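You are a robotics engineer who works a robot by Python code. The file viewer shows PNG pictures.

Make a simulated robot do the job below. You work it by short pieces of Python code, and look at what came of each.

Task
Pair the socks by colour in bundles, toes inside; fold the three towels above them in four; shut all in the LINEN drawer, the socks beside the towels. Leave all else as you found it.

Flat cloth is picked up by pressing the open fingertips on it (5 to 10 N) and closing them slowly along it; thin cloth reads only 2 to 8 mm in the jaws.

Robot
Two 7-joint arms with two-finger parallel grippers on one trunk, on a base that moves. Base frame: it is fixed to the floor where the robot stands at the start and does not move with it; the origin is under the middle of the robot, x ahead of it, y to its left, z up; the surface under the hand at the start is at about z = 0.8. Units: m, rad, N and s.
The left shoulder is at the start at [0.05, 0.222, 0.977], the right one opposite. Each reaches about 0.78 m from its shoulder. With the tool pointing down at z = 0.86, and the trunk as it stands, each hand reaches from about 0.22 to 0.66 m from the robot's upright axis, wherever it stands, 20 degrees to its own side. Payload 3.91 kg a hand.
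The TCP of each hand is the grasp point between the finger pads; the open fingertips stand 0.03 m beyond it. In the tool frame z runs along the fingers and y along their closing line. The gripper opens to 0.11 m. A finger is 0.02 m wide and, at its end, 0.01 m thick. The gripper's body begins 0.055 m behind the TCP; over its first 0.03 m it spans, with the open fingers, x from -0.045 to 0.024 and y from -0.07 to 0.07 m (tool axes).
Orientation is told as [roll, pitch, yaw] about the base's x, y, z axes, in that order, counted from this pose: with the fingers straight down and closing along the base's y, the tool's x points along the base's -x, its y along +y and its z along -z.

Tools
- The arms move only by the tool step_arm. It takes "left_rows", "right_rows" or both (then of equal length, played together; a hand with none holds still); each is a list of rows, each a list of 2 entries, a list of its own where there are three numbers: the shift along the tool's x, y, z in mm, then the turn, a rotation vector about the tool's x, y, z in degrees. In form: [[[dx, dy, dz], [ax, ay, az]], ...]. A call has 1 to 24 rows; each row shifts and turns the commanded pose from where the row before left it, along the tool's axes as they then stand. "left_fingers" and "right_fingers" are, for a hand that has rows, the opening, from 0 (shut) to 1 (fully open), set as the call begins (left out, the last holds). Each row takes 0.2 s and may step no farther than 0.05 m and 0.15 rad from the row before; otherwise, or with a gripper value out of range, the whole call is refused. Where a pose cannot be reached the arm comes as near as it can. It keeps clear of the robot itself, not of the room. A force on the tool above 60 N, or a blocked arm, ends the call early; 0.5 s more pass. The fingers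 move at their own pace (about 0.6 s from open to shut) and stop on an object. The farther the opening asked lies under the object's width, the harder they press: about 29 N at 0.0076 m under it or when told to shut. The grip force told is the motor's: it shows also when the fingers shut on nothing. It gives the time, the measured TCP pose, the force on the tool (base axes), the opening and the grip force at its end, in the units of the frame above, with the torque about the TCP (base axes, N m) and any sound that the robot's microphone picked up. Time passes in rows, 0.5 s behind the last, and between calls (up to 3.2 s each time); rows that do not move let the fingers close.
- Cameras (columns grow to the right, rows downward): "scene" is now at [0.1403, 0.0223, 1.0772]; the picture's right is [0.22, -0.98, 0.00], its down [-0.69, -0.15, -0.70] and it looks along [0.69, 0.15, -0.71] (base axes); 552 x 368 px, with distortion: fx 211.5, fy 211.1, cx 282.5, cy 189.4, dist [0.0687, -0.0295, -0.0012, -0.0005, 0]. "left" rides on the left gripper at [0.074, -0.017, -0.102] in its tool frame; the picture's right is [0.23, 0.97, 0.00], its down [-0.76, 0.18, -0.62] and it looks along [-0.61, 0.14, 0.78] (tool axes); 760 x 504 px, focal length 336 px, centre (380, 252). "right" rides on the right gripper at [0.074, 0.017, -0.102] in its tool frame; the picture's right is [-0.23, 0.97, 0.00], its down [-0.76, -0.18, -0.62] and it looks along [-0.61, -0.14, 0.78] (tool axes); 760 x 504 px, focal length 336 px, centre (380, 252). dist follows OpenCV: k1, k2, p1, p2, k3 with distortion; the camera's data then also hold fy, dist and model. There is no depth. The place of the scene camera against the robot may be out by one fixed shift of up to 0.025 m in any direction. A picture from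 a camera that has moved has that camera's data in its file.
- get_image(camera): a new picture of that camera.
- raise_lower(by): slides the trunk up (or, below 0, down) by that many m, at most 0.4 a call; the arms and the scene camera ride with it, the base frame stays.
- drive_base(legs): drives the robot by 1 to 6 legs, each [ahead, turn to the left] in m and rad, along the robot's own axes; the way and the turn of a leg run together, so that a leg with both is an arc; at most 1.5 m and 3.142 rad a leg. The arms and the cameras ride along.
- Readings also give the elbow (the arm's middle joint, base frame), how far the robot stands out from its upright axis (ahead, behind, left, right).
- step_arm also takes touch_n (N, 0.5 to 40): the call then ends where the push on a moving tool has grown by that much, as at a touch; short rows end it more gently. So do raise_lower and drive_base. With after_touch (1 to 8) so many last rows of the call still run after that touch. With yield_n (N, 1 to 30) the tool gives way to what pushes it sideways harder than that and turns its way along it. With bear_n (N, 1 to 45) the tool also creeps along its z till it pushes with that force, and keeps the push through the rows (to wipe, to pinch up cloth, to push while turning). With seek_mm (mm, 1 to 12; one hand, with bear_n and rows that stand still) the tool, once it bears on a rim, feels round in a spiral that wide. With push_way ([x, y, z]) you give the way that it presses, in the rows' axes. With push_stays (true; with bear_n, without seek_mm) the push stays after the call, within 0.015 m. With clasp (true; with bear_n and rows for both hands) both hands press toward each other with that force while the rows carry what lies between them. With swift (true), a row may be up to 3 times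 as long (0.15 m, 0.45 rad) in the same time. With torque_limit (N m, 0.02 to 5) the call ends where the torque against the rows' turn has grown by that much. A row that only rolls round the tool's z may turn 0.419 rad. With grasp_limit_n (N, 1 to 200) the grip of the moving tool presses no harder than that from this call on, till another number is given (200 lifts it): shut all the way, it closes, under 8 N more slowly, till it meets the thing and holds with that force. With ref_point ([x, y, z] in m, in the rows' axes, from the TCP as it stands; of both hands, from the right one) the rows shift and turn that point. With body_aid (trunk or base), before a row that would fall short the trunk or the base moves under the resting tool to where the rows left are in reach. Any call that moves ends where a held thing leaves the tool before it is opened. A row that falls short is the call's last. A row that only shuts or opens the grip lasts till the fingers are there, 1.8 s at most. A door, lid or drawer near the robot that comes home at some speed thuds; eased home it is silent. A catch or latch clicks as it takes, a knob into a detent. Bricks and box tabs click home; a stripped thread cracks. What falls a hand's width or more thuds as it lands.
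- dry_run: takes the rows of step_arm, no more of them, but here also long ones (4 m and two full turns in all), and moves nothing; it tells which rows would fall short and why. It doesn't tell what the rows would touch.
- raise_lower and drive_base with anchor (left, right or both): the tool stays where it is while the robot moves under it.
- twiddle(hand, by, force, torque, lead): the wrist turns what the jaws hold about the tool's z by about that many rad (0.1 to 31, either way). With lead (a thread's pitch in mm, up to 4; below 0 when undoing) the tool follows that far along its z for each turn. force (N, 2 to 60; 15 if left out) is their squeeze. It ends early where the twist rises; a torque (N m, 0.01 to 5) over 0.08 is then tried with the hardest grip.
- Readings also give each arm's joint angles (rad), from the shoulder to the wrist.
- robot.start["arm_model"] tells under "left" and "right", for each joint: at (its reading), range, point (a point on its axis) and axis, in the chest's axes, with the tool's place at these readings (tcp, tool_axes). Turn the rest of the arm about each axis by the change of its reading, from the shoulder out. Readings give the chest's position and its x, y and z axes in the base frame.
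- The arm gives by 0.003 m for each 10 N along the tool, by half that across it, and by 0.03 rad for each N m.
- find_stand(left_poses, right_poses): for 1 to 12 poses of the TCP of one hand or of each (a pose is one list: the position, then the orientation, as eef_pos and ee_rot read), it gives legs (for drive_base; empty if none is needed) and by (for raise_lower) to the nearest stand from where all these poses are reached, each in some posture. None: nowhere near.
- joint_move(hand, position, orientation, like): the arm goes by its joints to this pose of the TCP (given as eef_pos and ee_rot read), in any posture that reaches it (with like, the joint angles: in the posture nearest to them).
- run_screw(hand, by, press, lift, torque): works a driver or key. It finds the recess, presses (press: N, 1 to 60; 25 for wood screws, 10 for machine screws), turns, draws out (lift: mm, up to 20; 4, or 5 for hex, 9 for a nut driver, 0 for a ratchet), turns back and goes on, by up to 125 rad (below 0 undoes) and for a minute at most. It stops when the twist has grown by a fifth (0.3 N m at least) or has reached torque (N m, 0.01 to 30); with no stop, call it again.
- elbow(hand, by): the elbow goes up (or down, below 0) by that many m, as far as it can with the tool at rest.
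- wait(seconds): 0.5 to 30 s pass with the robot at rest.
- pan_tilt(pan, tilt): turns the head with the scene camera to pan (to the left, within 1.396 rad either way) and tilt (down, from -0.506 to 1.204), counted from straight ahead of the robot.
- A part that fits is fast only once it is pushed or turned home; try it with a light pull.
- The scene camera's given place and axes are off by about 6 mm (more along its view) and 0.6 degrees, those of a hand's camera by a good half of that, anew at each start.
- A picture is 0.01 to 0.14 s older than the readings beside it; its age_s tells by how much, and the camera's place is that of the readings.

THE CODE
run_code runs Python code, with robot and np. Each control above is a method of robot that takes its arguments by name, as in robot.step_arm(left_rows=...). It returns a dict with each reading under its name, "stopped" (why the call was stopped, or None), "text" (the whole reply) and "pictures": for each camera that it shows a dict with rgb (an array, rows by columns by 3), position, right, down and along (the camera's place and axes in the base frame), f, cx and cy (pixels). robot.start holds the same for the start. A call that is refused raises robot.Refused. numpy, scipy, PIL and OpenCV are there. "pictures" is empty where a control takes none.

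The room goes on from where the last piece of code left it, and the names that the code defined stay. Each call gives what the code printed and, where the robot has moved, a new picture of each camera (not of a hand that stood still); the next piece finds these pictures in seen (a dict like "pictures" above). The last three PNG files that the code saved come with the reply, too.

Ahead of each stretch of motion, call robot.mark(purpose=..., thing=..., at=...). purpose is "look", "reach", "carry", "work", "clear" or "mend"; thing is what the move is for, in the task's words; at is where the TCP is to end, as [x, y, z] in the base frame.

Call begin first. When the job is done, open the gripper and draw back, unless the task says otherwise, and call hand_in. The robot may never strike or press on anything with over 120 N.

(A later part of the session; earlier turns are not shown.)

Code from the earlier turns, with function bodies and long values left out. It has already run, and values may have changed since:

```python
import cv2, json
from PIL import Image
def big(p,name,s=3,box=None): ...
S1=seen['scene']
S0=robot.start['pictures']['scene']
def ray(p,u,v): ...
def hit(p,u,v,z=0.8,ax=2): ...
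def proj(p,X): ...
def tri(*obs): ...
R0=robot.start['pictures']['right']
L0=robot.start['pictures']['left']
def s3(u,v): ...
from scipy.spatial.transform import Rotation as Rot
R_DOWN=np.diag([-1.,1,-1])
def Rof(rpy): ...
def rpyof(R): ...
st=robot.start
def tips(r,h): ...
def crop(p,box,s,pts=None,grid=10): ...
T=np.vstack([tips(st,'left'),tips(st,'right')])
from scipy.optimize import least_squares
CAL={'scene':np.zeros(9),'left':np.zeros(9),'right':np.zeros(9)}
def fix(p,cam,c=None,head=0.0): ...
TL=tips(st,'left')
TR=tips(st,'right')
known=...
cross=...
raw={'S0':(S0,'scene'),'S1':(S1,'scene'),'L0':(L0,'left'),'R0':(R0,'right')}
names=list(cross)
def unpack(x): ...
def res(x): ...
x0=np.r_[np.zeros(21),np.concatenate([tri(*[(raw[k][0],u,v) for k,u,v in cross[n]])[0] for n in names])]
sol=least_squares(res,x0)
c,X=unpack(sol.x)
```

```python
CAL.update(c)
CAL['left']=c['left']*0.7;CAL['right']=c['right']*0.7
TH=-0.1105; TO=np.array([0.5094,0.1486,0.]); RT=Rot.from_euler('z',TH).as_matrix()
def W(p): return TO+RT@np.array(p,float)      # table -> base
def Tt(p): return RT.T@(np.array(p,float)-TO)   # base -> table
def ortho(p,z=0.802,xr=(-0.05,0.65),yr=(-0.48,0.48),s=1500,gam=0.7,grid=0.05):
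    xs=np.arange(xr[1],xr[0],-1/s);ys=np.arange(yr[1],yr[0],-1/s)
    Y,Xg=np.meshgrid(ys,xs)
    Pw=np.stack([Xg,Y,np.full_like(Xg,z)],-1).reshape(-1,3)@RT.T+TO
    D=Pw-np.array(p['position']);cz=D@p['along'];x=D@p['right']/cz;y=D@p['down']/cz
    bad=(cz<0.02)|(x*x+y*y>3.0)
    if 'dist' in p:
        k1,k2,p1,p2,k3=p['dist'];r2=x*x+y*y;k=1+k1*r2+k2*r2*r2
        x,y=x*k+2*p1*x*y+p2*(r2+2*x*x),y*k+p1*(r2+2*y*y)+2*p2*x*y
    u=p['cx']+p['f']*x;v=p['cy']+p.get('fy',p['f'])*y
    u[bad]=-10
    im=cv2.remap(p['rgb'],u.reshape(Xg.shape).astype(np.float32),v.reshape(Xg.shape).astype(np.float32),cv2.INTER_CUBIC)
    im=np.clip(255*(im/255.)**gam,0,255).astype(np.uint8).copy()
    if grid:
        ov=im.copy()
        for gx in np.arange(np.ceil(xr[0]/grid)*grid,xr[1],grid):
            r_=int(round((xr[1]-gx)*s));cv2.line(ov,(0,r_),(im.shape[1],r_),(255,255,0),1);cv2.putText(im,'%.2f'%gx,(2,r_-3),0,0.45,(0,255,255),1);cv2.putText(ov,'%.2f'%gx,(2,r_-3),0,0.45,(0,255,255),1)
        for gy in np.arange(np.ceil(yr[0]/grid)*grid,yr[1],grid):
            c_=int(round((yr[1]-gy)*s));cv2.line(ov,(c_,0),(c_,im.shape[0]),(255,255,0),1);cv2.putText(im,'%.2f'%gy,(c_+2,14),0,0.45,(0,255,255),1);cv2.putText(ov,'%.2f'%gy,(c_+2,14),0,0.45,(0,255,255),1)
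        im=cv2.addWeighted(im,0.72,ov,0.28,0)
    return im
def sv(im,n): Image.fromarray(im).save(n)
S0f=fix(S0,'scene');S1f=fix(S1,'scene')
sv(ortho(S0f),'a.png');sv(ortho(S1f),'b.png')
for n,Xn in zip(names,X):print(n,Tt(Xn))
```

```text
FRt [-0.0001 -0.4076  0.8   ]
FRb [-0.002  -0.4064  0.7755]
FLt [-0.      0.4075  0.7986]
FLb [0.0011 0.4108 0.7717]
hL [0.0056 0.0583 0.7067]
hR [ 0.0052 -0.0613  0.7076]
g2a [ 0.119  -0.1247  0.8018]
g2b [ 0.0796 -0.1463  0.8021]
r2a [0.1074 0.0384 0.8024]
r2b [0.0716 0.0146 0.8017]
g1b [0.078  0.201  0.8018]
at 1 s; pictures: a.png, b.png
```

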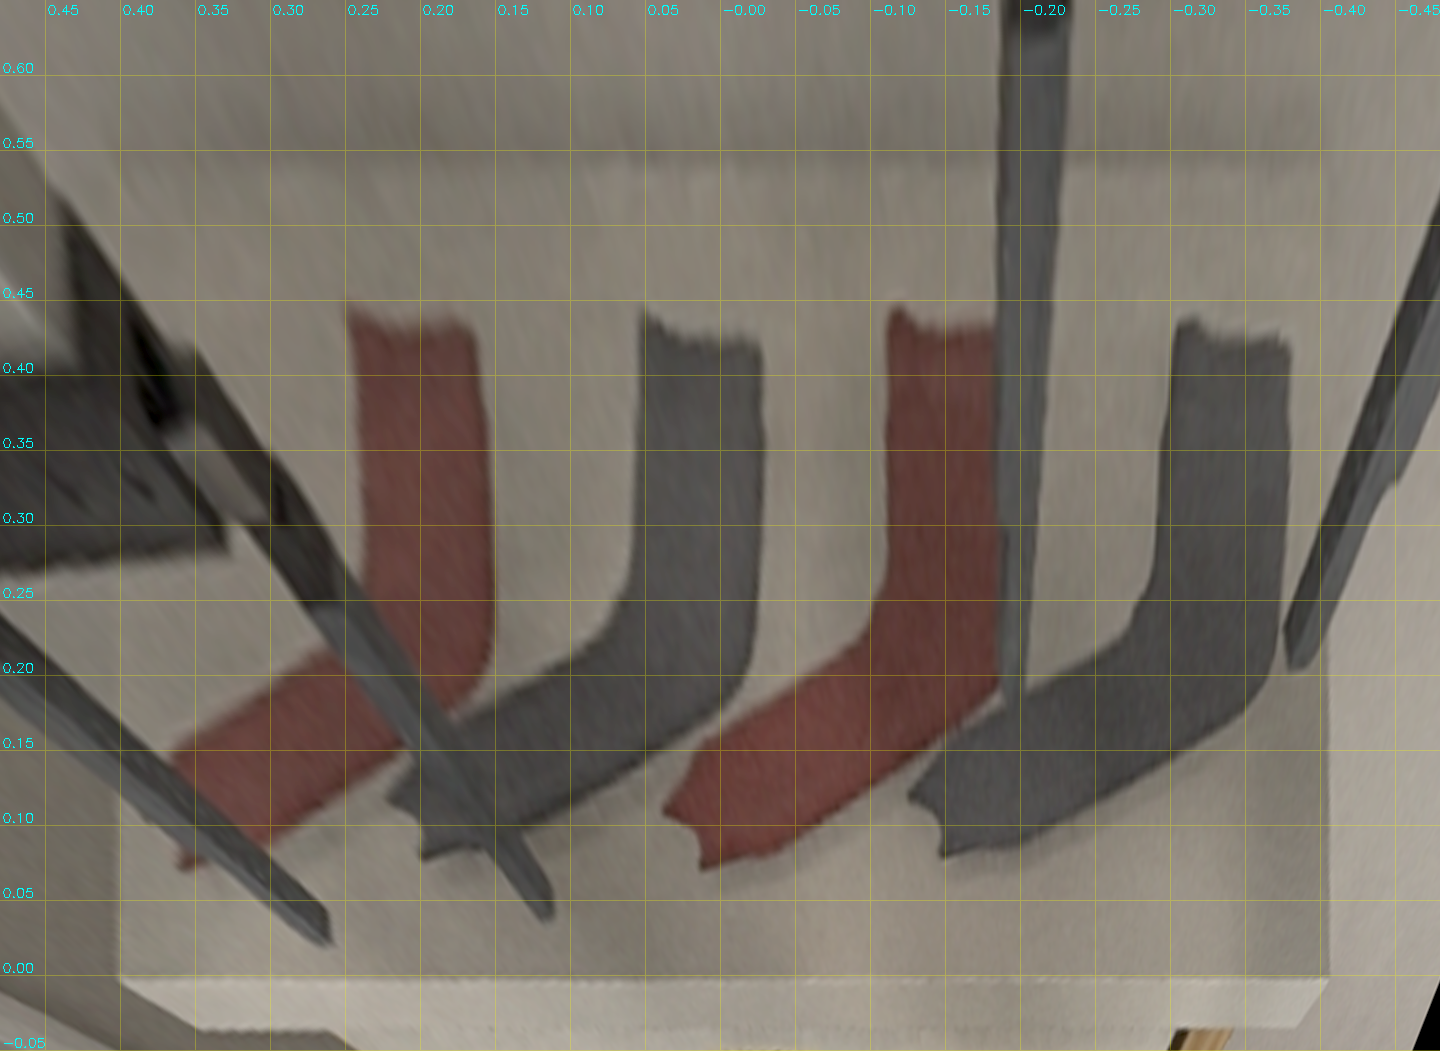

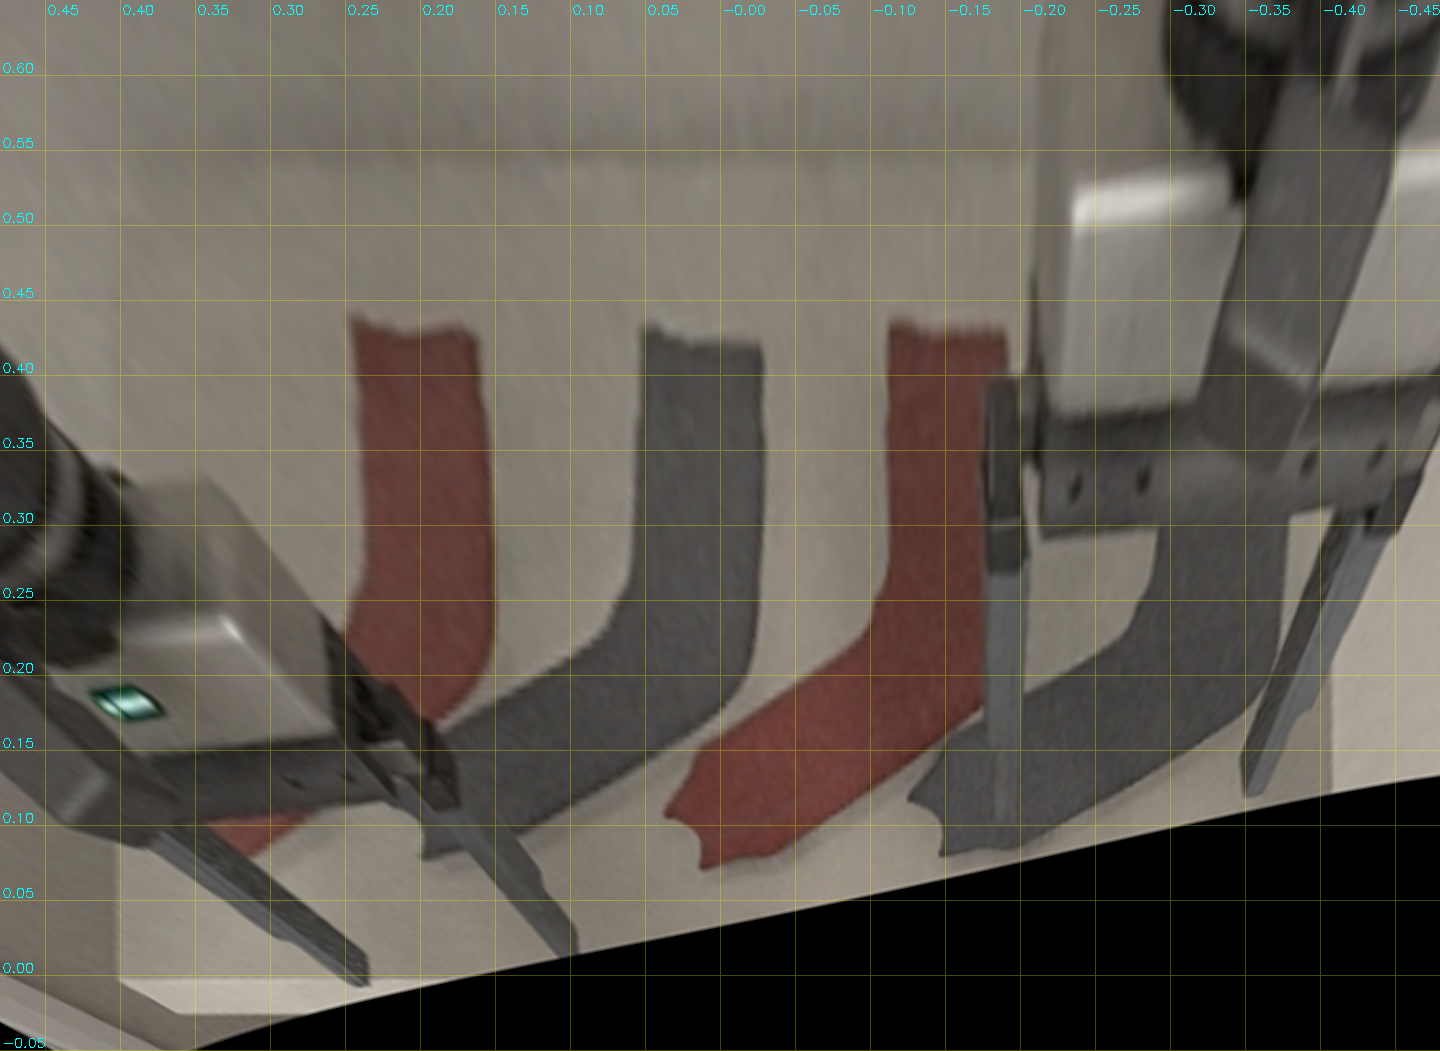

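```python
def hitT(p,u,v,val,ax):
    o,d=ray(p,u,v);o=Tt(o);d=RT.T@d;t=(val-o[ax])/d[ax];return o+t*d
for x in(0.28,0.31,0.34,0.37,0.40):
    print(x,hitT(S1f,142.3,185,x,0),hitT(S1f,142.3,189.8,x,0),hitT(S1f,436.5,185,x,0),hitT(S1f,330,185.3,x,0),hitT(S1f,330,191.6,x,0))
print('bracket',hitT(S1f,199.5,193,0.55,0),hitT(S1f,199.5,209,0.55,0))
print('robot in table',Tt([0.0014,0.0024,0]))
print('base bit',hit(S0f,245,354,0.1),hit(S0f,245,354,0.2))
print('legs',hitT(S0f,360,301,0,2),hitT(S0f,212,252,0,2),hitT(S0f,365,227,0,2),hitT(S0f,246,197,0,2))
print('drawer front',hitT(S0f,162,164.5,0.005,0),hitT(S0f,425,190,0.005,0),hitT(S0f,400,223,0.005,0))
sv(crop(S1,(130,150,460,225),5),'a.png')
AM=robot.start['arm_model']
def fk(h,q):
    m=AM[h];R=np.eye(3);t=np.zeros(3);pts=[];axs=[]
    for i in range(7):
        a=np.array(m['axis'][i]);a=a/np.linalg.norm(a);p=np.array(m['point'][i])
        pts.append(R@p+t);axs.append(R@a)
        Ri=Rot.from_rotvec(a*(q[i]-m['at'][i])).as_matrix()
        t=t+R@(p-Ri@p);R=R@Ri
    return R@np.array(m['tcp'])+t,R@np.array(m['tool_axes']).T,np.array(pts),np.array(axs)
for h in('left','right'):
    print(fk(h,np.zeros(7)))
```

```text
0.28 [0.28   0.4229 1.1193] [0.28   0.4237 1.1036] [ 0.28   -0.4245  1.1234] [ 0.28   -0.1758  1.1219] [ 0.28   -0.176   1.1047]
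0.31 [0.31   0.4531 1.118 ] [0.31   0.4539 1.1016] [ 0.31   -0.4373  1.1224] [ 0.31   -0.176   1.1209] [ 0.31   -0.1762  1.1028]
0.34 [0.34   0.4833 1.1168] [0.34   0.4841 1.0996] [ 0.34   -0.4502  1.1214] [ 0.34   -0.1762  1.1198] [ 0.34   -0.1764  1.1008]
0.37 [0.37   0.5134 1.1156] [0.37   0.5143 1.0976] [ 0.37   -0.463   1.1204] [ 0.37   -0.1764  1.1187] [ 0.37   -0.1766  1.0989]
0.4 [0.4    0.5436 1.1144] [0.4    0.5445 1.0955] [ 0.4    -0.4758  1.1194] [ 0.4    -0.1766  1.1176] [ 0.4    -0.1768  1.0969]
bracket [0.55   0.399  1.0741] [0.55   0.4008 1.0012]
robot in table [-0.4888 -0.2013  0.    ]
base bit [0.2402 0.1794 0.1   ] [0.2309 0.1628 0.2   ]
legs [ 0.075  -0.3901  0.    ] [0.0667 0.3765 0.    ] [ 0.4948 -0.3879  0.    ] [0.4864 0.3804 0.    ]
drawer front [0.005  0.3204 0.6605] [ 0.005  -0.323   0.7669] [ 0.005  -0.3192  0.6614]
(array([ 0.0501,  0.2222, -0.7756]), array([[-1.    ,  0.    ,  0.0002],
       [ 0.    ,  1.    ,  0.    ],
       [-0.0002,  0.    , -1.    ]]), array([[ 0.05  ,  0.1578,  0.    ],
       [ 0.05  ,  0.2222,  0.    ],
       [ 0.05  ,  0.2222, -0.0893],
       [ 0.0701,  0.2222, -0.2976],
       [ 0.0501,  0.2222, -0.3898],
       [ 0.0502,  0.2222, -0.5856],
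       [ 0.0502,  0.2222, -0.6406]]), array([[ 0.    , -1.    ,  0.    ],
       [ 1.    ,  0.    , -0.    ],
       [-0.    , -0.    ,  1.    ],
       [-0.    , -1.    , -0.0001],
       [-0.0001, -0.0001,  1.    ],
       [ 0.    , -1.    , -0.0001],
       [-0.0002, -0.    ,  1.    ]]))
(array([ 0.0499, -0.2222, -0.7757]), array([[-1.    , -0.0001,  0.0001],
       [-0.0001,  1.    , -0.0001],
       [-0.0001, -0.0001, -1.    ]]), array([[ 0.05  , -0.1578,  0.    ],
       [ 0.05  , -0.2222,  0.    ],
       [ 0.05  , -0.2222, -0.0893],
       [ 0.0699, -0.2223, -0.2976],
       [ 0.0499, -0.2222, -0.3898],
       [ 0.0499, -0.2222, -0.5856],
       [ 0.0499, -0.2222, -0.6406]]), array([[ 0.    , -1.    ,  0.    ],
       [-1.    ,  0.    , -0.    ],
       [ 0.    , -0.    , -1.    ],
       [ 0.    , -1.    , -0.    ],
       [ 0.0001, -0.0001, -1.    ],
       [ 0.0001, -1.    ,  0.    ],
       [ 0.0001, -0.0001, -1.    ]]))
at 1 s; pictures: a.png
```

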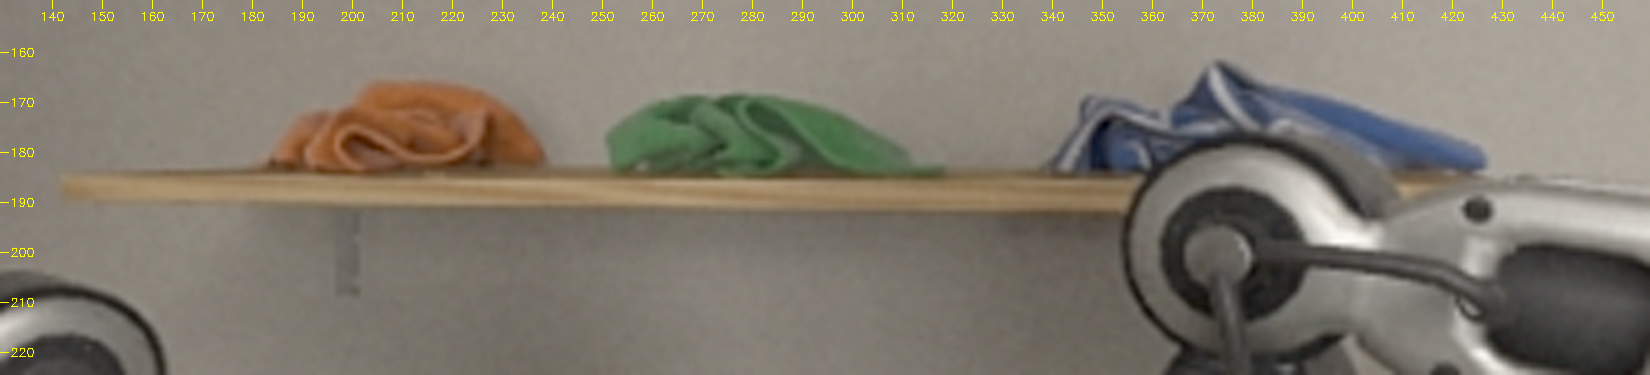

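```python
robot.mark(purpose="look", thing="table and socks", at=[0.4874,0.2728,0.8806])
r=robot.pan_tilt(pan=0.0, tilt=1.15)
S2=robot.get_image(camera='scene')['pictures']['scene']
big(S2,'a.png',3)
print({k:v for k,v in S2.items() if k!='rgb'})
```

```text
{'position': array([ 0.1121, -0.0001,  1.0455]), 'right': array([-0.0015, -1.    ,  0.    ]), 'down': array([-0.9134,  0.0014, -0.4071]), 'along': array([ 0.4071, -0.0006, -0.9134]), 'f': 211.5, 'cx': 282.5, 'cy': 189.4, 'fy': 211.1, 'dist': array([ 0.0687, -0.0295, -0.0012, -0.0005,  0.    ]), 'model': 'radial', 'age_s': 0.026}
at 3 s; pictures: scene, a.png
```

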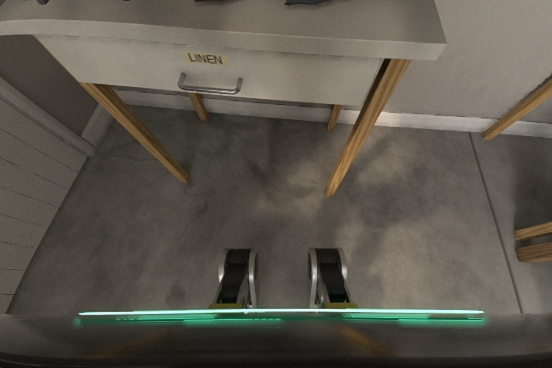

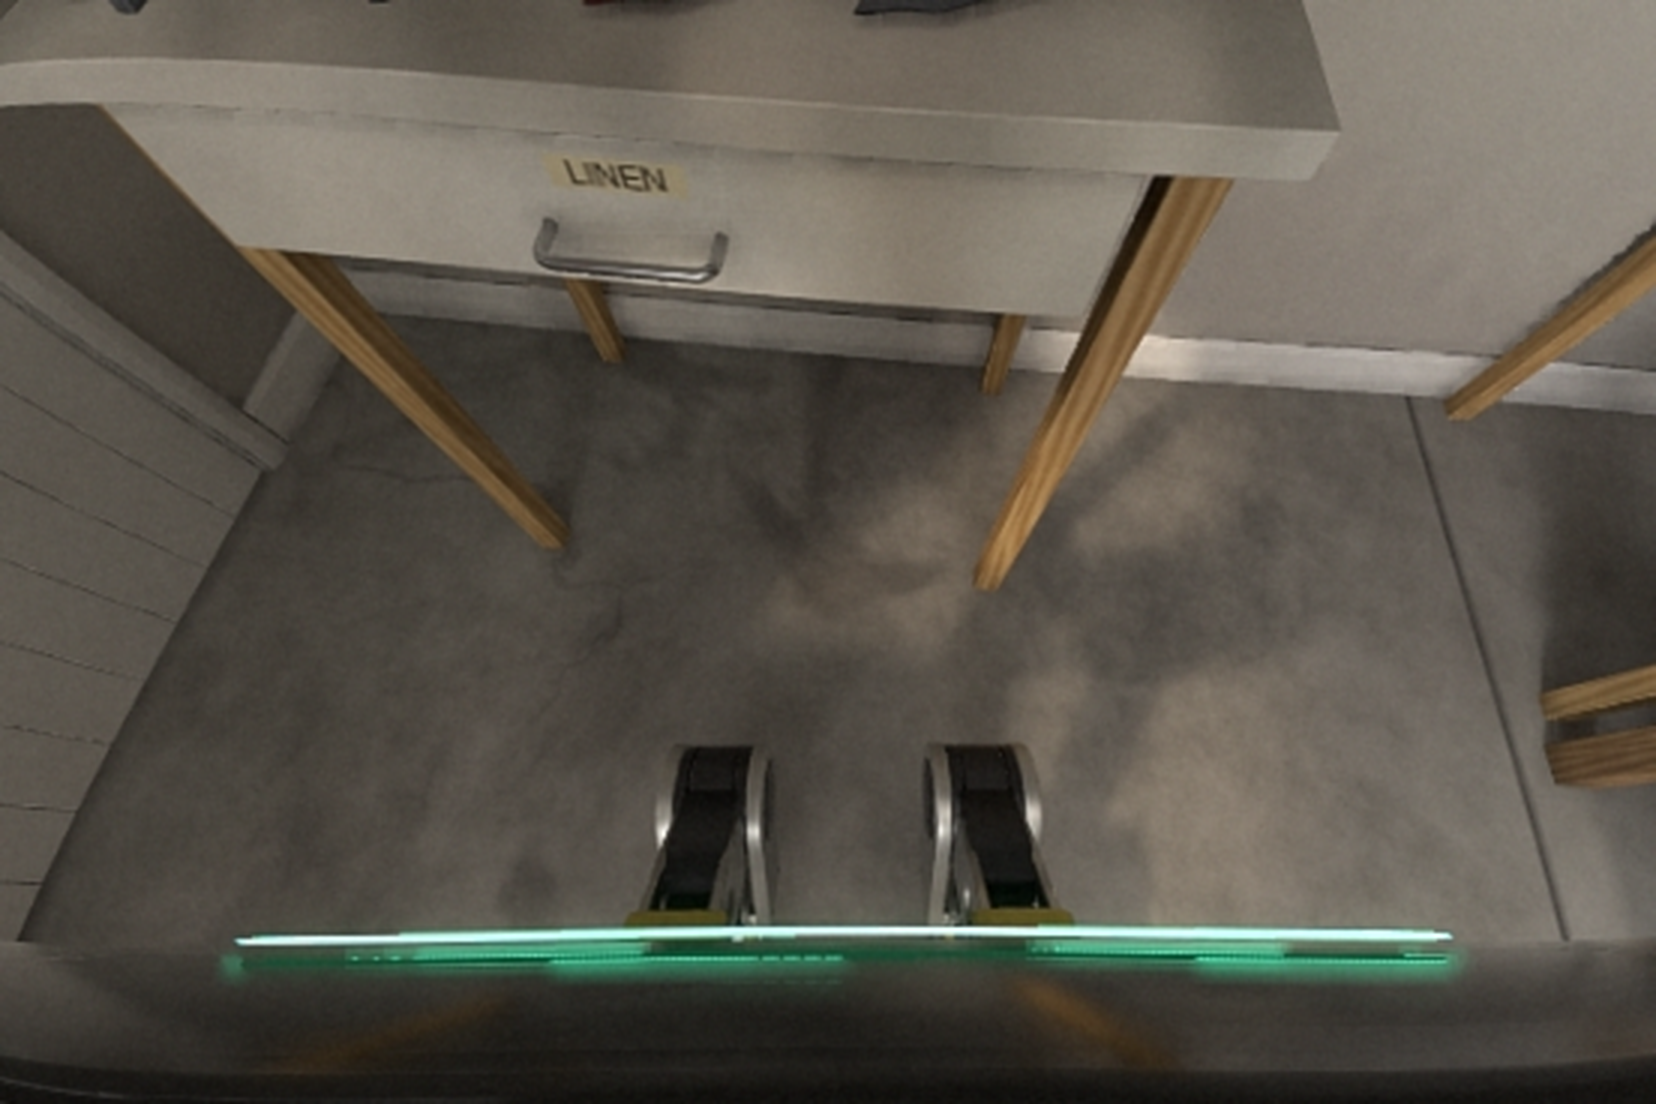

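```python
from scipy.spatial.transform import Slerp
cur=r
def upd(r):
    global cur
    if 'left_eef_pos' in r: cur=r
    return r
def ori(yaw=0,tilt=0,roll=0):
    return RT@Rot.from_euler('ZYX',[yaw,-tilt,roll],degrees=True).as_matrix()@R_DOWN
def TP(x,y,z,R,off=0.03):   # fingertip point in table coords -> TCP pose
    return (W([x,y,z])-R[:,2]*off,R)
def pose(h): return np.array(cur[h+'_eef_pos']),Rof(cur[h+'_ee_rot'])
def tip(h):
    p,R=pose(h);return Tt(p+0.03*R[:,2])
def ypr(R):
    e=Rot.from_matrix(RT.T@R@R_DOWN.T).as_euler('ZYX',degrees=True);return np.round([e[0],-e[1],e[2]],1)
def show(r=None):
    r=cur if r is None else r
    print('t',r['time'],'stopped:',r['stopped'])
    for h in('left','right'):
        print(' ',h,'tip',tip(h),'ypr',ypr(pose(h)[1]),'F',r[h+'_ft_force'],'w',r[h+'_gripper_width'],'g',r[h+'_grip_force'],'q',r[h+'_joint angles'],'elb',np.round(Tt(r[h+'_elbow']),3))
    known_=('time','left_','right_','trunk','robot x','stands','chest','head')
    for l in r['text'].split('\n'):
        if not l.startswith(known_): print('  >',l)
    print('  chest',Tt(r['chest position']),'head',r['robot x, y, heading'][2]-TH)
def lerp(A,B,t):
    rv=Rot.from_matrix(A[1].T@B[1]).as_rotvec()
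    return (A[0]+(B[0]-A[0])*t,A[1]@Rot.from_rotvec(rv*t).as_matrix())
def nseg(A,B,step,ang):
    return max(1,int(np.ceil(max(np.linalg.norm(B[0]-A[0])/step,Rot.from_matrix(A[1].T@B[1]).magnitude()/ang)-1e-6)))
def plan(left=None,right=None,step=0.035,ang=0.135,start=None):
    ws={h:[pose(h) if start is None or h not in start else start[h]]+list(w) for h,w in(('left',left),('right',right)) if w is not None}
    n=len(next(iter(ws.values())));assert all(len(w)==n for w in ws.values())
    out={h:[w[0]] for h,w in ws.items()}
    for i in range(n-1):
        s=step[i] if isinstance(step,(list,tuple)) else step
        k=max(nseg(w[i],w[i+1],s,ang) for w in ws.values())
        for h,w in ws.items(): out[h]+=[lerp(w[i],w[i+1],(j+1)/k) for j in range(k)]
    return out
def torows(ps):
    return [[[round(float(v),2) for v in A[1].T@(B[0]-A[0])*1000],[round(float(v),3) for v in np.degrees(Rot.from_matrix(A[1].T@B[1]).as_rotvec())]] for A,B in zip(ps[:-1],ps[1:])]
def dry(left=None,right=None,**kw):
    pl=plan(left,right,step=10,ang=1.5)
    t=robot.dry_run(**{h+'_rows':torows(ps) for h,ps in pl.items()})['text'];print('DRY',t);return t
def go(left=None,right=None,lf=None,rf=None,step=0.035,ang=0.135,hold=0,quiet=False,**kw):
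    pl=plan(left,right,step,ang);rows={h:torows(ps)+[[[0,0,0],[0,0,0]]]*hold for h,ps in pl.items()}
    n=len(next(iter(rows.values())));nc=int(np.ceil(n/24));sz=int(np.ceil(n/nc))
    for i in range(0,n,sz):
        a={h+'_rows':rw[i:i+sz] for h,rw in rows.items()}
        if i==0:
            if lf is not None:a['left_fingers']=lf
            if rf is not None:a['right_fingers']=rf
        r=upd(robot.step_arm(**a,**kw))
        if r['stopped']:break
    if not quiet or r['stopped']: print('rows',n);show()
    return r
def still(hands,n=2,lf=None,rf=None,quiet=False,**kw):
    a={h+'_rows':[[[0,0,0],[0,0,0]]]*n for h in hands}
    if lf is not None:a['left_fingers']=lf
    if rf is not None:a['right_fingers']=rf
    r=upd(robot.step_arm(**a,**kw))
    if not quiet or r['stopped']:show()
    return r
def mark(purpose,thing,P): robot.mark(purpose=purpose,thing=thing,at=[round(float(v),4) for v in (P[0] if isinstance(P,tuple) else P)])
def cam(n):
    return fix(robot.get_image(camera=n)['pictures'][n],n,head=cur['robot x, y, heading'][2])
def chest_of(D=None,y=None,z=None):
    if D is None: return np.array(cur['chest position']),np.array(cur['chest axes']).T
    return W([-D,y,z]),RT
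def ik(h,P,q0,ch=None,w=0.02):
    c,Rc=chest_of() if ch is None else ch
    pt=Rc.T@(P[0]-c);Rt=Rc.T@P[1];lo,hi=np.array(AM[h]['range']).T
    q=np.clip(np.array(q0,float),lo+.03,hi-.03)
    for it in range(60):
        p,R,pts,axs=fk(h,q)
        e=np.r_[pt-p,0.25*Rot.from_matrix(Rt@R.T).as_rotvec()]
        if np.linalg.norm(e)<2e-4:break
        J=np.vstack([np.cross(axs,p-pts).T,0.25*axs.T])
        free=np.ones(7)
        for _ in range(3):
            Jf=J*free;dq=Jf.T@np.linalg.solve(Jf@Jf.T+w*w*np.eye(6),e)
            b=((q+dq>hi-.03)&(dq>0))|((q+dq<lo+.03)&(dq<0))
            if not (b&(free>0)).any():break
            free[b]=0
        m=np.abs(dq).max()
        q=np.clip(q+dq*min(1,0.3/max(m,1e-9)),lo+.03,hi-.03)
    return q,np.linalg.norm(e),np.array([Tt(c+Rc@x) for x in pts])
ch=chest_of(0.22,0.06,0.977)
qR=[1.92,0.41,-1.632,1.389,1.875,-1.7,0.99];qR0=cur['right_joint angles'];qL=cur['left_joint angles']
print(fk('right',qR)[:2])
for nm,y in(('R2',-.151),('R1',.2),('G2',-.339),('G1',.012)):
    for z,t in((0.80,35),(0.92,55)):
        for q0 in(qR,qR0):
            q,e,pts=ik('right',TP(0.385,y,z,ori(0,t)),q0,ch);print(nm,z,np.round(q,2),round(e,3),pts[3],pts[5])
for y in(-.01,.335,-.175,.172):
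    q,e,pts=ik('left',TP(0.12,y,0.8,ori(-60,15)),qL,ch);print(y,np.round(q,2),round(e,3),pts[3],pts[5])
```

```text
(array([ 0.4868, -0.0941, -0.0506]), array([[-1.    , -0.    ,  0.0009],
       [ 0.    ,  1.    ,  0.0058],
       [-0.0009,  0.0058, -1.    ]]))
R2 0.8 [ 1.75  0.76 -1.81  1.64  1.18 -1.08  1.01] 0.0 [ 0.0558 -0.3538  1.0124] [ 0.2588 -0.1511  0.9802]
R2 0.8 [ 1.75  0.76 -1.81  1.64 -1.96  1.08 -2.13] 0.0 [ 0.0559 -0.3538  1.0124] [ 0.2588 -0.151   0.9802]
R2 0.92 [ 1.91  0.87 -1.77  1.86  0.93 -1.09  1.2 ] 0.0 [ 0.0257 -0.3775  1.0426] [ 0.2048 -0.1511  1.0462]
R2 0.92 [ 1.91  0.87 -1.77  1.86 -2.21  1.09 -1.94] 0.0 [ 0.0258 -0.3775  1.0426] [ 0.2048 -0.151   1.0462]
R1 0.8 [ 1.71 -0.36 -1.85  0.73  1.34 -1.18  1.2 ] 0.0 [ 0.1002 -0.0398  1.0086] [0.2587 0.1999 0.9802]
R1 0.8 [ 1.71 -0.36 -1.85  0.73 -1.81  1.18 -1.94] 0.0 [ 0.1001 -0.0397  1.0085] [0.2587 0.1999 0.9802]
R1 0.92 [ 1.95 -0.27 -1.87  1.06  1.12 -1.21  1.49] 0.0 [ 0.0935 -0.0647  1.0771] [0.2048 0.1999 1.0462]
R1 0.92 [ 1.95 -0.27 -1.87  1.06 -2.02  1.21 -1.65] 0.0 [ 0.0935 -0.0646  1.0771] [0.2048 0.2    1.0462]
G2 0.8 [ 1.7   1.1  -1.74  1.46  1.39 -0.95  0.43] 0.0 [-0.0185 -0.4186  0.9934] [ 0.2587 -0.339   0.9802]
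G2 0.8 [ 1.7   1.1  -1.74  1.46 -1.75  0.95 -2.71] 0.0 [-0.0184 -0.4186  0.9934] [ 0.2588 -0.3389  0.9802]
G2 0.92 [ 1.86  1.26 -1.7   1.68  1.2  -0.85  0.58] 0.0 [-0.0631 -0.4392  1.0061] [ 0.2047 -0.3389  1.0461]
G2 0.92 [ 1.86  1.26 -1.7   1.68 -1.94  0.85 -2.56] 0.0 [-0.0631 -0.4391  1.0061] [ 0.2047 -0.3389  1.0462]
G1 0.8 [ 1.77  0.31 -1.85  1.46  1.19 -1.15  1.29] 0.0 [ 0.1148 -0.2334  1.0298] [0.2588 0.0119 0.9802]
G1 0.8 [ 1.77  0.31 -1.85  1.46 -1.95  1.15 -1.85] 0.0 [ 0.1148 -0.2333  1.0297] [0.2588 0.012  0.9802]
G1 0.92 [ 1.97  0.37 -1.84  1.69  0.96 -1.21  1.5 ] 0.0 [ 0.0941 -0.2523  1.0823] [0.2048 0.0119 1.0462]
G1 0.92 [ 1.97  0.37 -1.84  1.69 -2.19  1.21 -1.64] 0.0 [ 0.0942 -0.2522  1.0822] [0.2048 0.012  1.0462]
-0.01 [ 1.75  0.21 -1.61  1.96  1.56 -1.3   0.72] 0.0 [0.1205 0.326  1.029 ] [0.0915 0.0393 1.0125]
0.335 [ 1.71  1.47 -1.58  2.27  1.73 -1.41 -0.25] 0.0 [-0.1218  0.5765  0.9838] [0.0915 0.3842 1.0125]
-0.175 [ 1.74 -0.35 -1.6   1.33  1.59 -1.31  0.64] 0.0 [0.0994 0.1627 1.0229] [ 0.0915 -0.1257  1.0125]
0.172 [ 1.71  0.9  -1.57  2.32  1.61 -1.35  0.38] 0.0 [0.0288 0.503  1.0042] [0.0915 0.2214 1.0126]
at 3 s; pictures: none, as the robot has not moved
```

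```python
def chestpose(x,y,z,yaw,tilt):
    c,Rc=chest_of();R=Rc@RT.T@ori(yaw,tilt);p=c+Rc@[x,y,0];p[2]=z
    return (p-0.03*R[:,2],R)
PL=chestpose(0.35,0.20,0.88,-45,8);PR=chestpose(0.50,-0.22,0.87,0,35)
dry([PL],[PR])
mark('reach','red sock',PR)
go([PL],[PR],lf=0.55,rf=0.55)
def drive_to(x,y,hd=0):
    rx,ry,h=cur['robot x, y, heading'];t=W([x,y,0]);d=t[:2]-[rx,ry];a=np.arctan2(d[1],d[0])
    return [[0,float(a-h)],[float(np.linalg.norm(d)),0],[0,float(TH+hd-a)]]
legs=drive_to(-0.22,0.06);print(legs)
mark('reach','red sock',TP(0.28,-0.16,0.87,ori(0,35)))
r=upd(robot.drive_base(legs=legs));show()
r=upd(robot.pan_tilt(pan=0,tilt=0.72))
S3=cam('scene');sv(ortho(S3),'a.png');big(S3,'b.png',3)
```

```text
DRY every row is in reach
rows 6
t 4.9 stopped: None
  left tip [-0.1643  0.0335  0.8796] ypr [-38.5   8.1   0. ] F [0.7, 0.2, 0.3] w 0.0607 g 0.1 q [1.92, 1.066, -1.501, 2.196, 1.878, -1.639, 0.382] elb [-0.342  0.288  1.033]
  right tip [ 0.0314 -0.3672  0.8698] ypr [ 6.2 34.9  0.3] F [0.0, 0.3, -0.6] w 0.0603 g 0.1 q [1.909, 1.004, -1.709, 2.075, -1.88, 1.323, -2.021] elb [-0.223 -0.64   1.033]
  > left joints allow a turn about the tool's z of: [3.316, -2.618]
  > right joints allow a turn about the tool's z of: [5.061, -1.047]
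  chest [-0.4898 -0.2037  0.977 ] head 0.1135
[[0, 0.6578428242083847], [0.3748797642245978, 0], [0, -0.7713428242083847]]
t 15.6 stopped: stopped in leg 3: the robot was blocked (trunk on something outside, right, 0.70 m up); the commanded pose is now the measured one
  left tip [-0.1006  0.4502  0.8803] ypr [-0.7  8.1 -0. ] F [0.8, 0.0, -0.2] w 0.0607 g 0.0 q [1.918, 1.066, -1.499, 2.192, 1.88, -1.642, 0.375] elb [-0.397  0.541  1.033]
  right tip [0.3007 0.2559 0.8701] ypr [44.3 34.8  0.3] F [0.8, -0.2, -0.4] w 0.0603 g 0.2 q [1.908, 1.002, -1.707, 2.072, -1.878, 1.325, -2.021] elb [ 0.27  -0.115  1.033]
  > the trunk leant on something, up to 37 N
  > hardest press of base, trunk or arm so far: 36 N
  > stops so far: 1
  > stopped in leg 3: the robot was blocked (trunk on something outside, right, 0.70 m up); the commanded pose is now the measured one
  chest [-0.2103  0.062   0.977 ] head 0.7795000000000001
at 17 s; hardest press of base, trunk or arm so far: 36 N; pictures: scene, right, left, a.png, b.png
```

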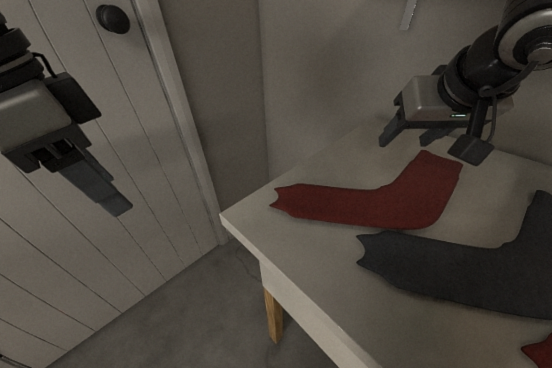

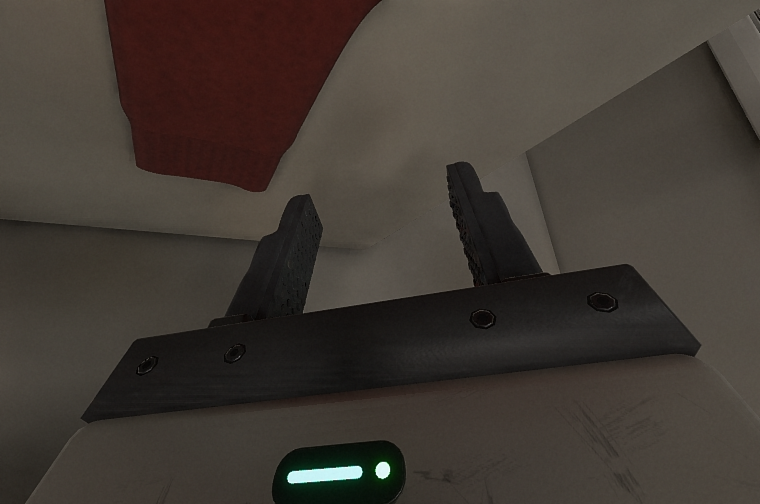

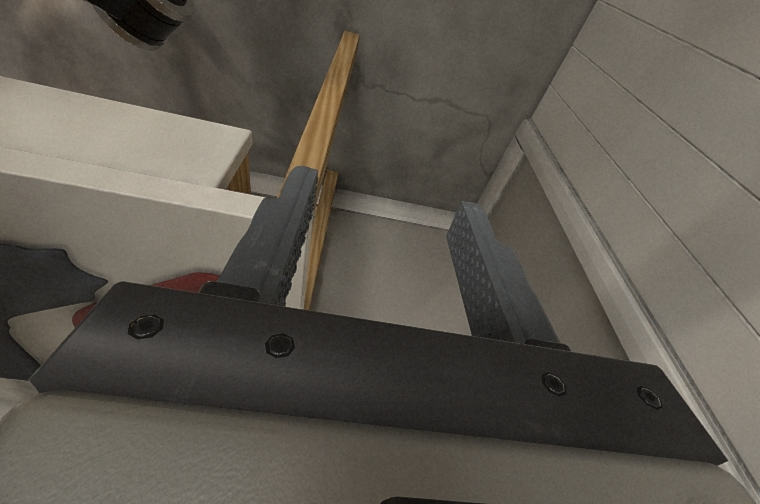

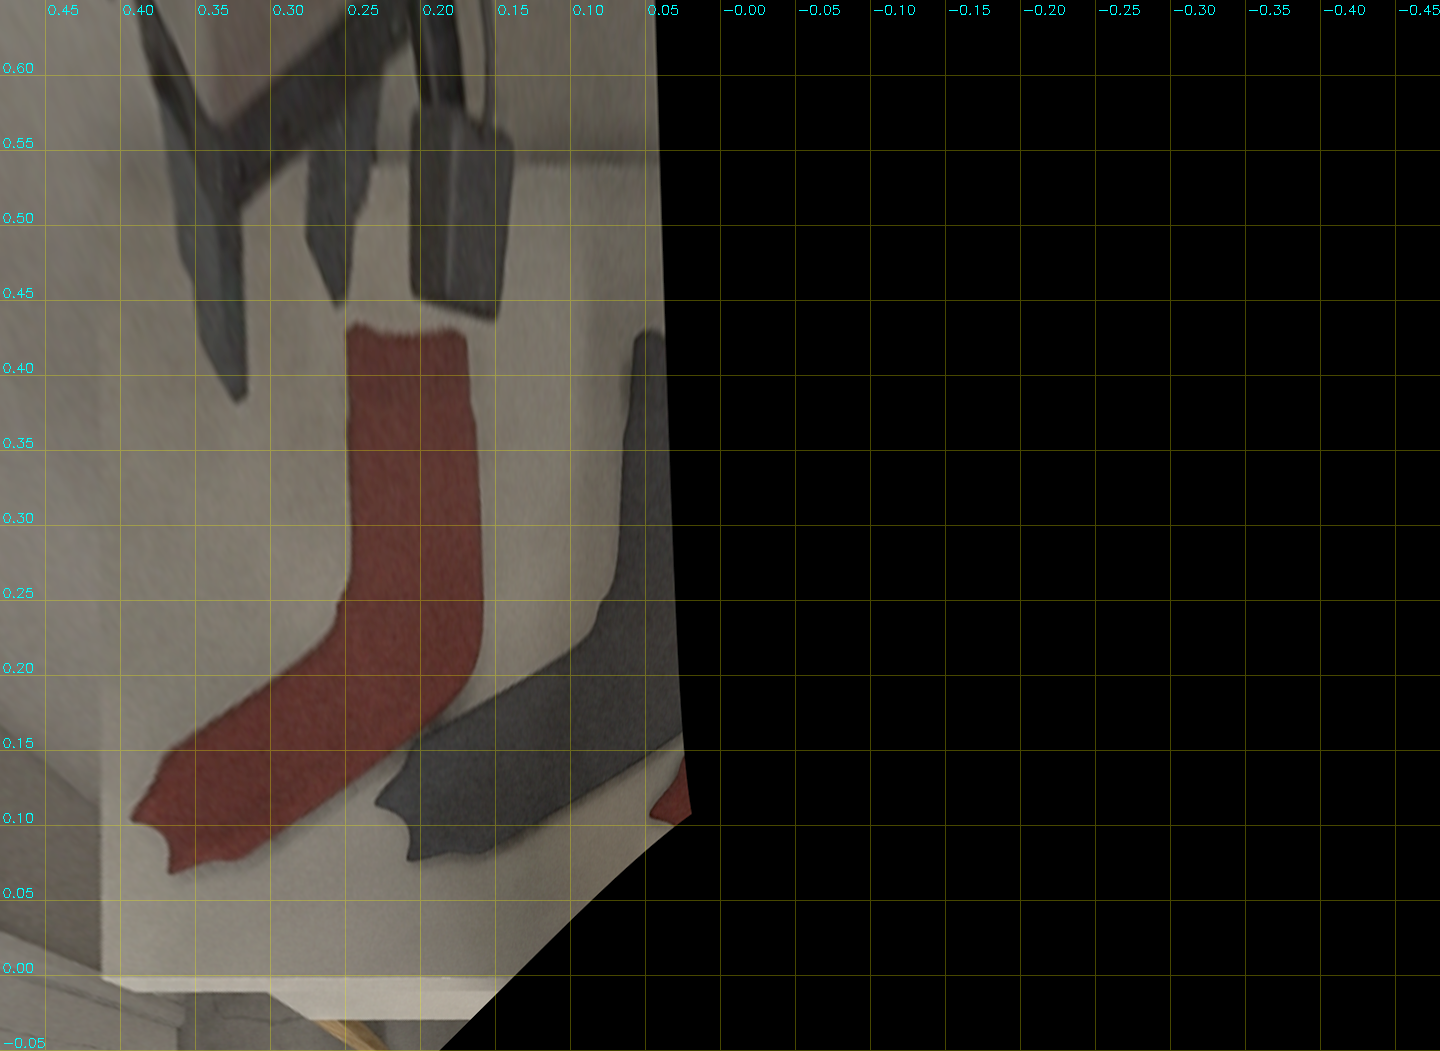

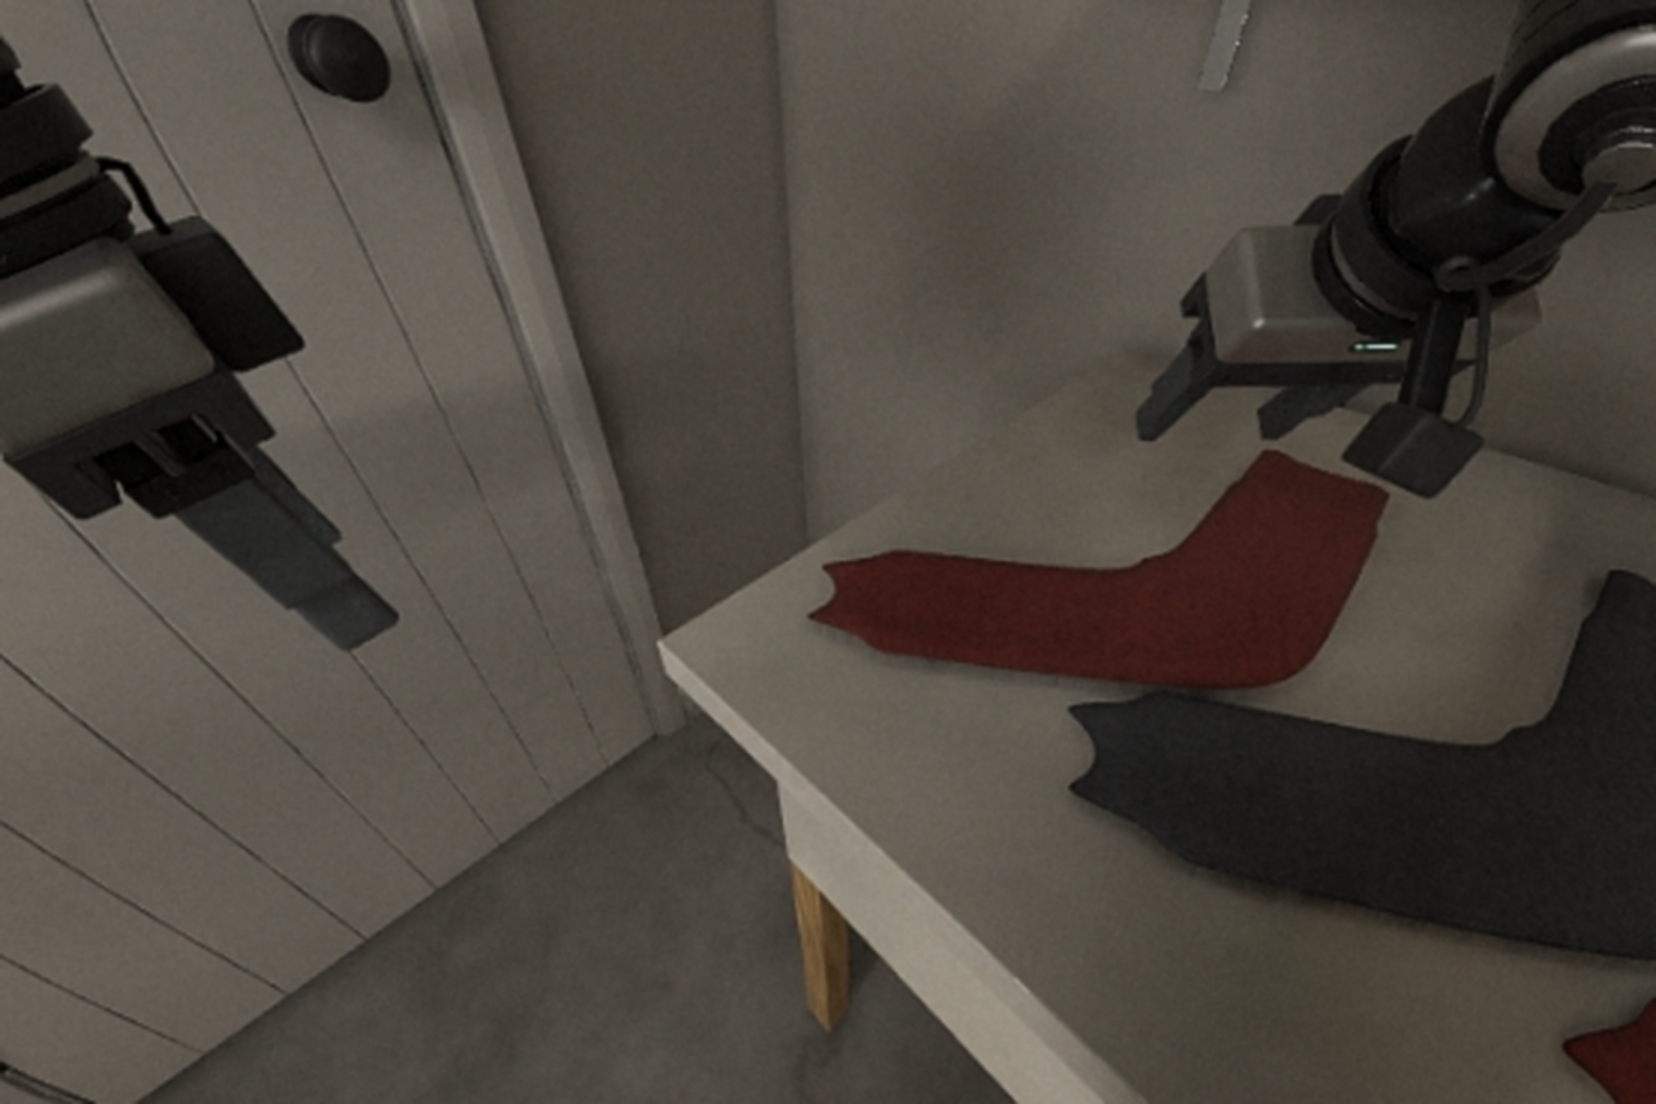

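```python
L1=cam('left');R1=cam('right')
print('drawer corner expected',proj(L1,W([0.005,0.32,0.661])),'seen about (252,130)')
mark('mend','stand before the table',TP(0.27,-0.18,0.87,ori(0,35)))
r=upd(robot.drive_base(legs=[[-0.03,0],[0,float(TH-cur['robot x, y, heading'][2])]]));show()
S4=cam('scene');sv(ortho(S4),'a.png');big(S4,'b.png',3)
print({k:v for k,v in S4.items() if k!='rgb'})
```

```text
drawer corner expected [[248.5438 128.1235]] seen about (252,130)
t 19.9 stopped: None
  left tip [0.1176 0.2453 0.88  ] ypr [-44.5   8.    0. ] F [0.8, -0.1, 1.4] w 0.0607 g 0.0 q [1.916, 1.065, -1.497, 2.19, 1.88, -1.642, 0.375] elb [-0.034  0.517  1.033]
  right tip [ 0.272  -0.1726  0.8698] ypr [ 0.4 34.8  0.3] F [-0.5, -0.2, 0.4] w 0.0603 g 0.0 q [1.908, 1.0, -1.705, 2.07, -1.878, 1.325, -2.023] elb [-0.007 -0.418  1.033]
  > the trunk leant on something, up to 9 N
  > hardest press of base, trunk or arm so far: 36 N
  > stops so far: 1
  chest [-0.2307  0.0418  0.977 ] head 0.011499999999999996
{'position': array([0.4434, 0.1985, 1.0601]), 'right': array([-0.1014, -0.9948, -0.0033]), 'down': array([-0.6581,  0.0696, -0.7497]), 'along': array([ 0.7461, -0.0738, -0.6618]), 'f': 211.5, 'cx': 282.5, 'cy': 189.4, 'fy': 211.1, 'dist': array([ 0.0687, -0.0295, -0.0012, -0.0005,  0.    ]), 'model': 'radial', 'age_s': 0.028}
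at 20 s; hardest press of base, trunk or arm so far: 36 N; pictures: scene, right, left, a.png, b.png
```

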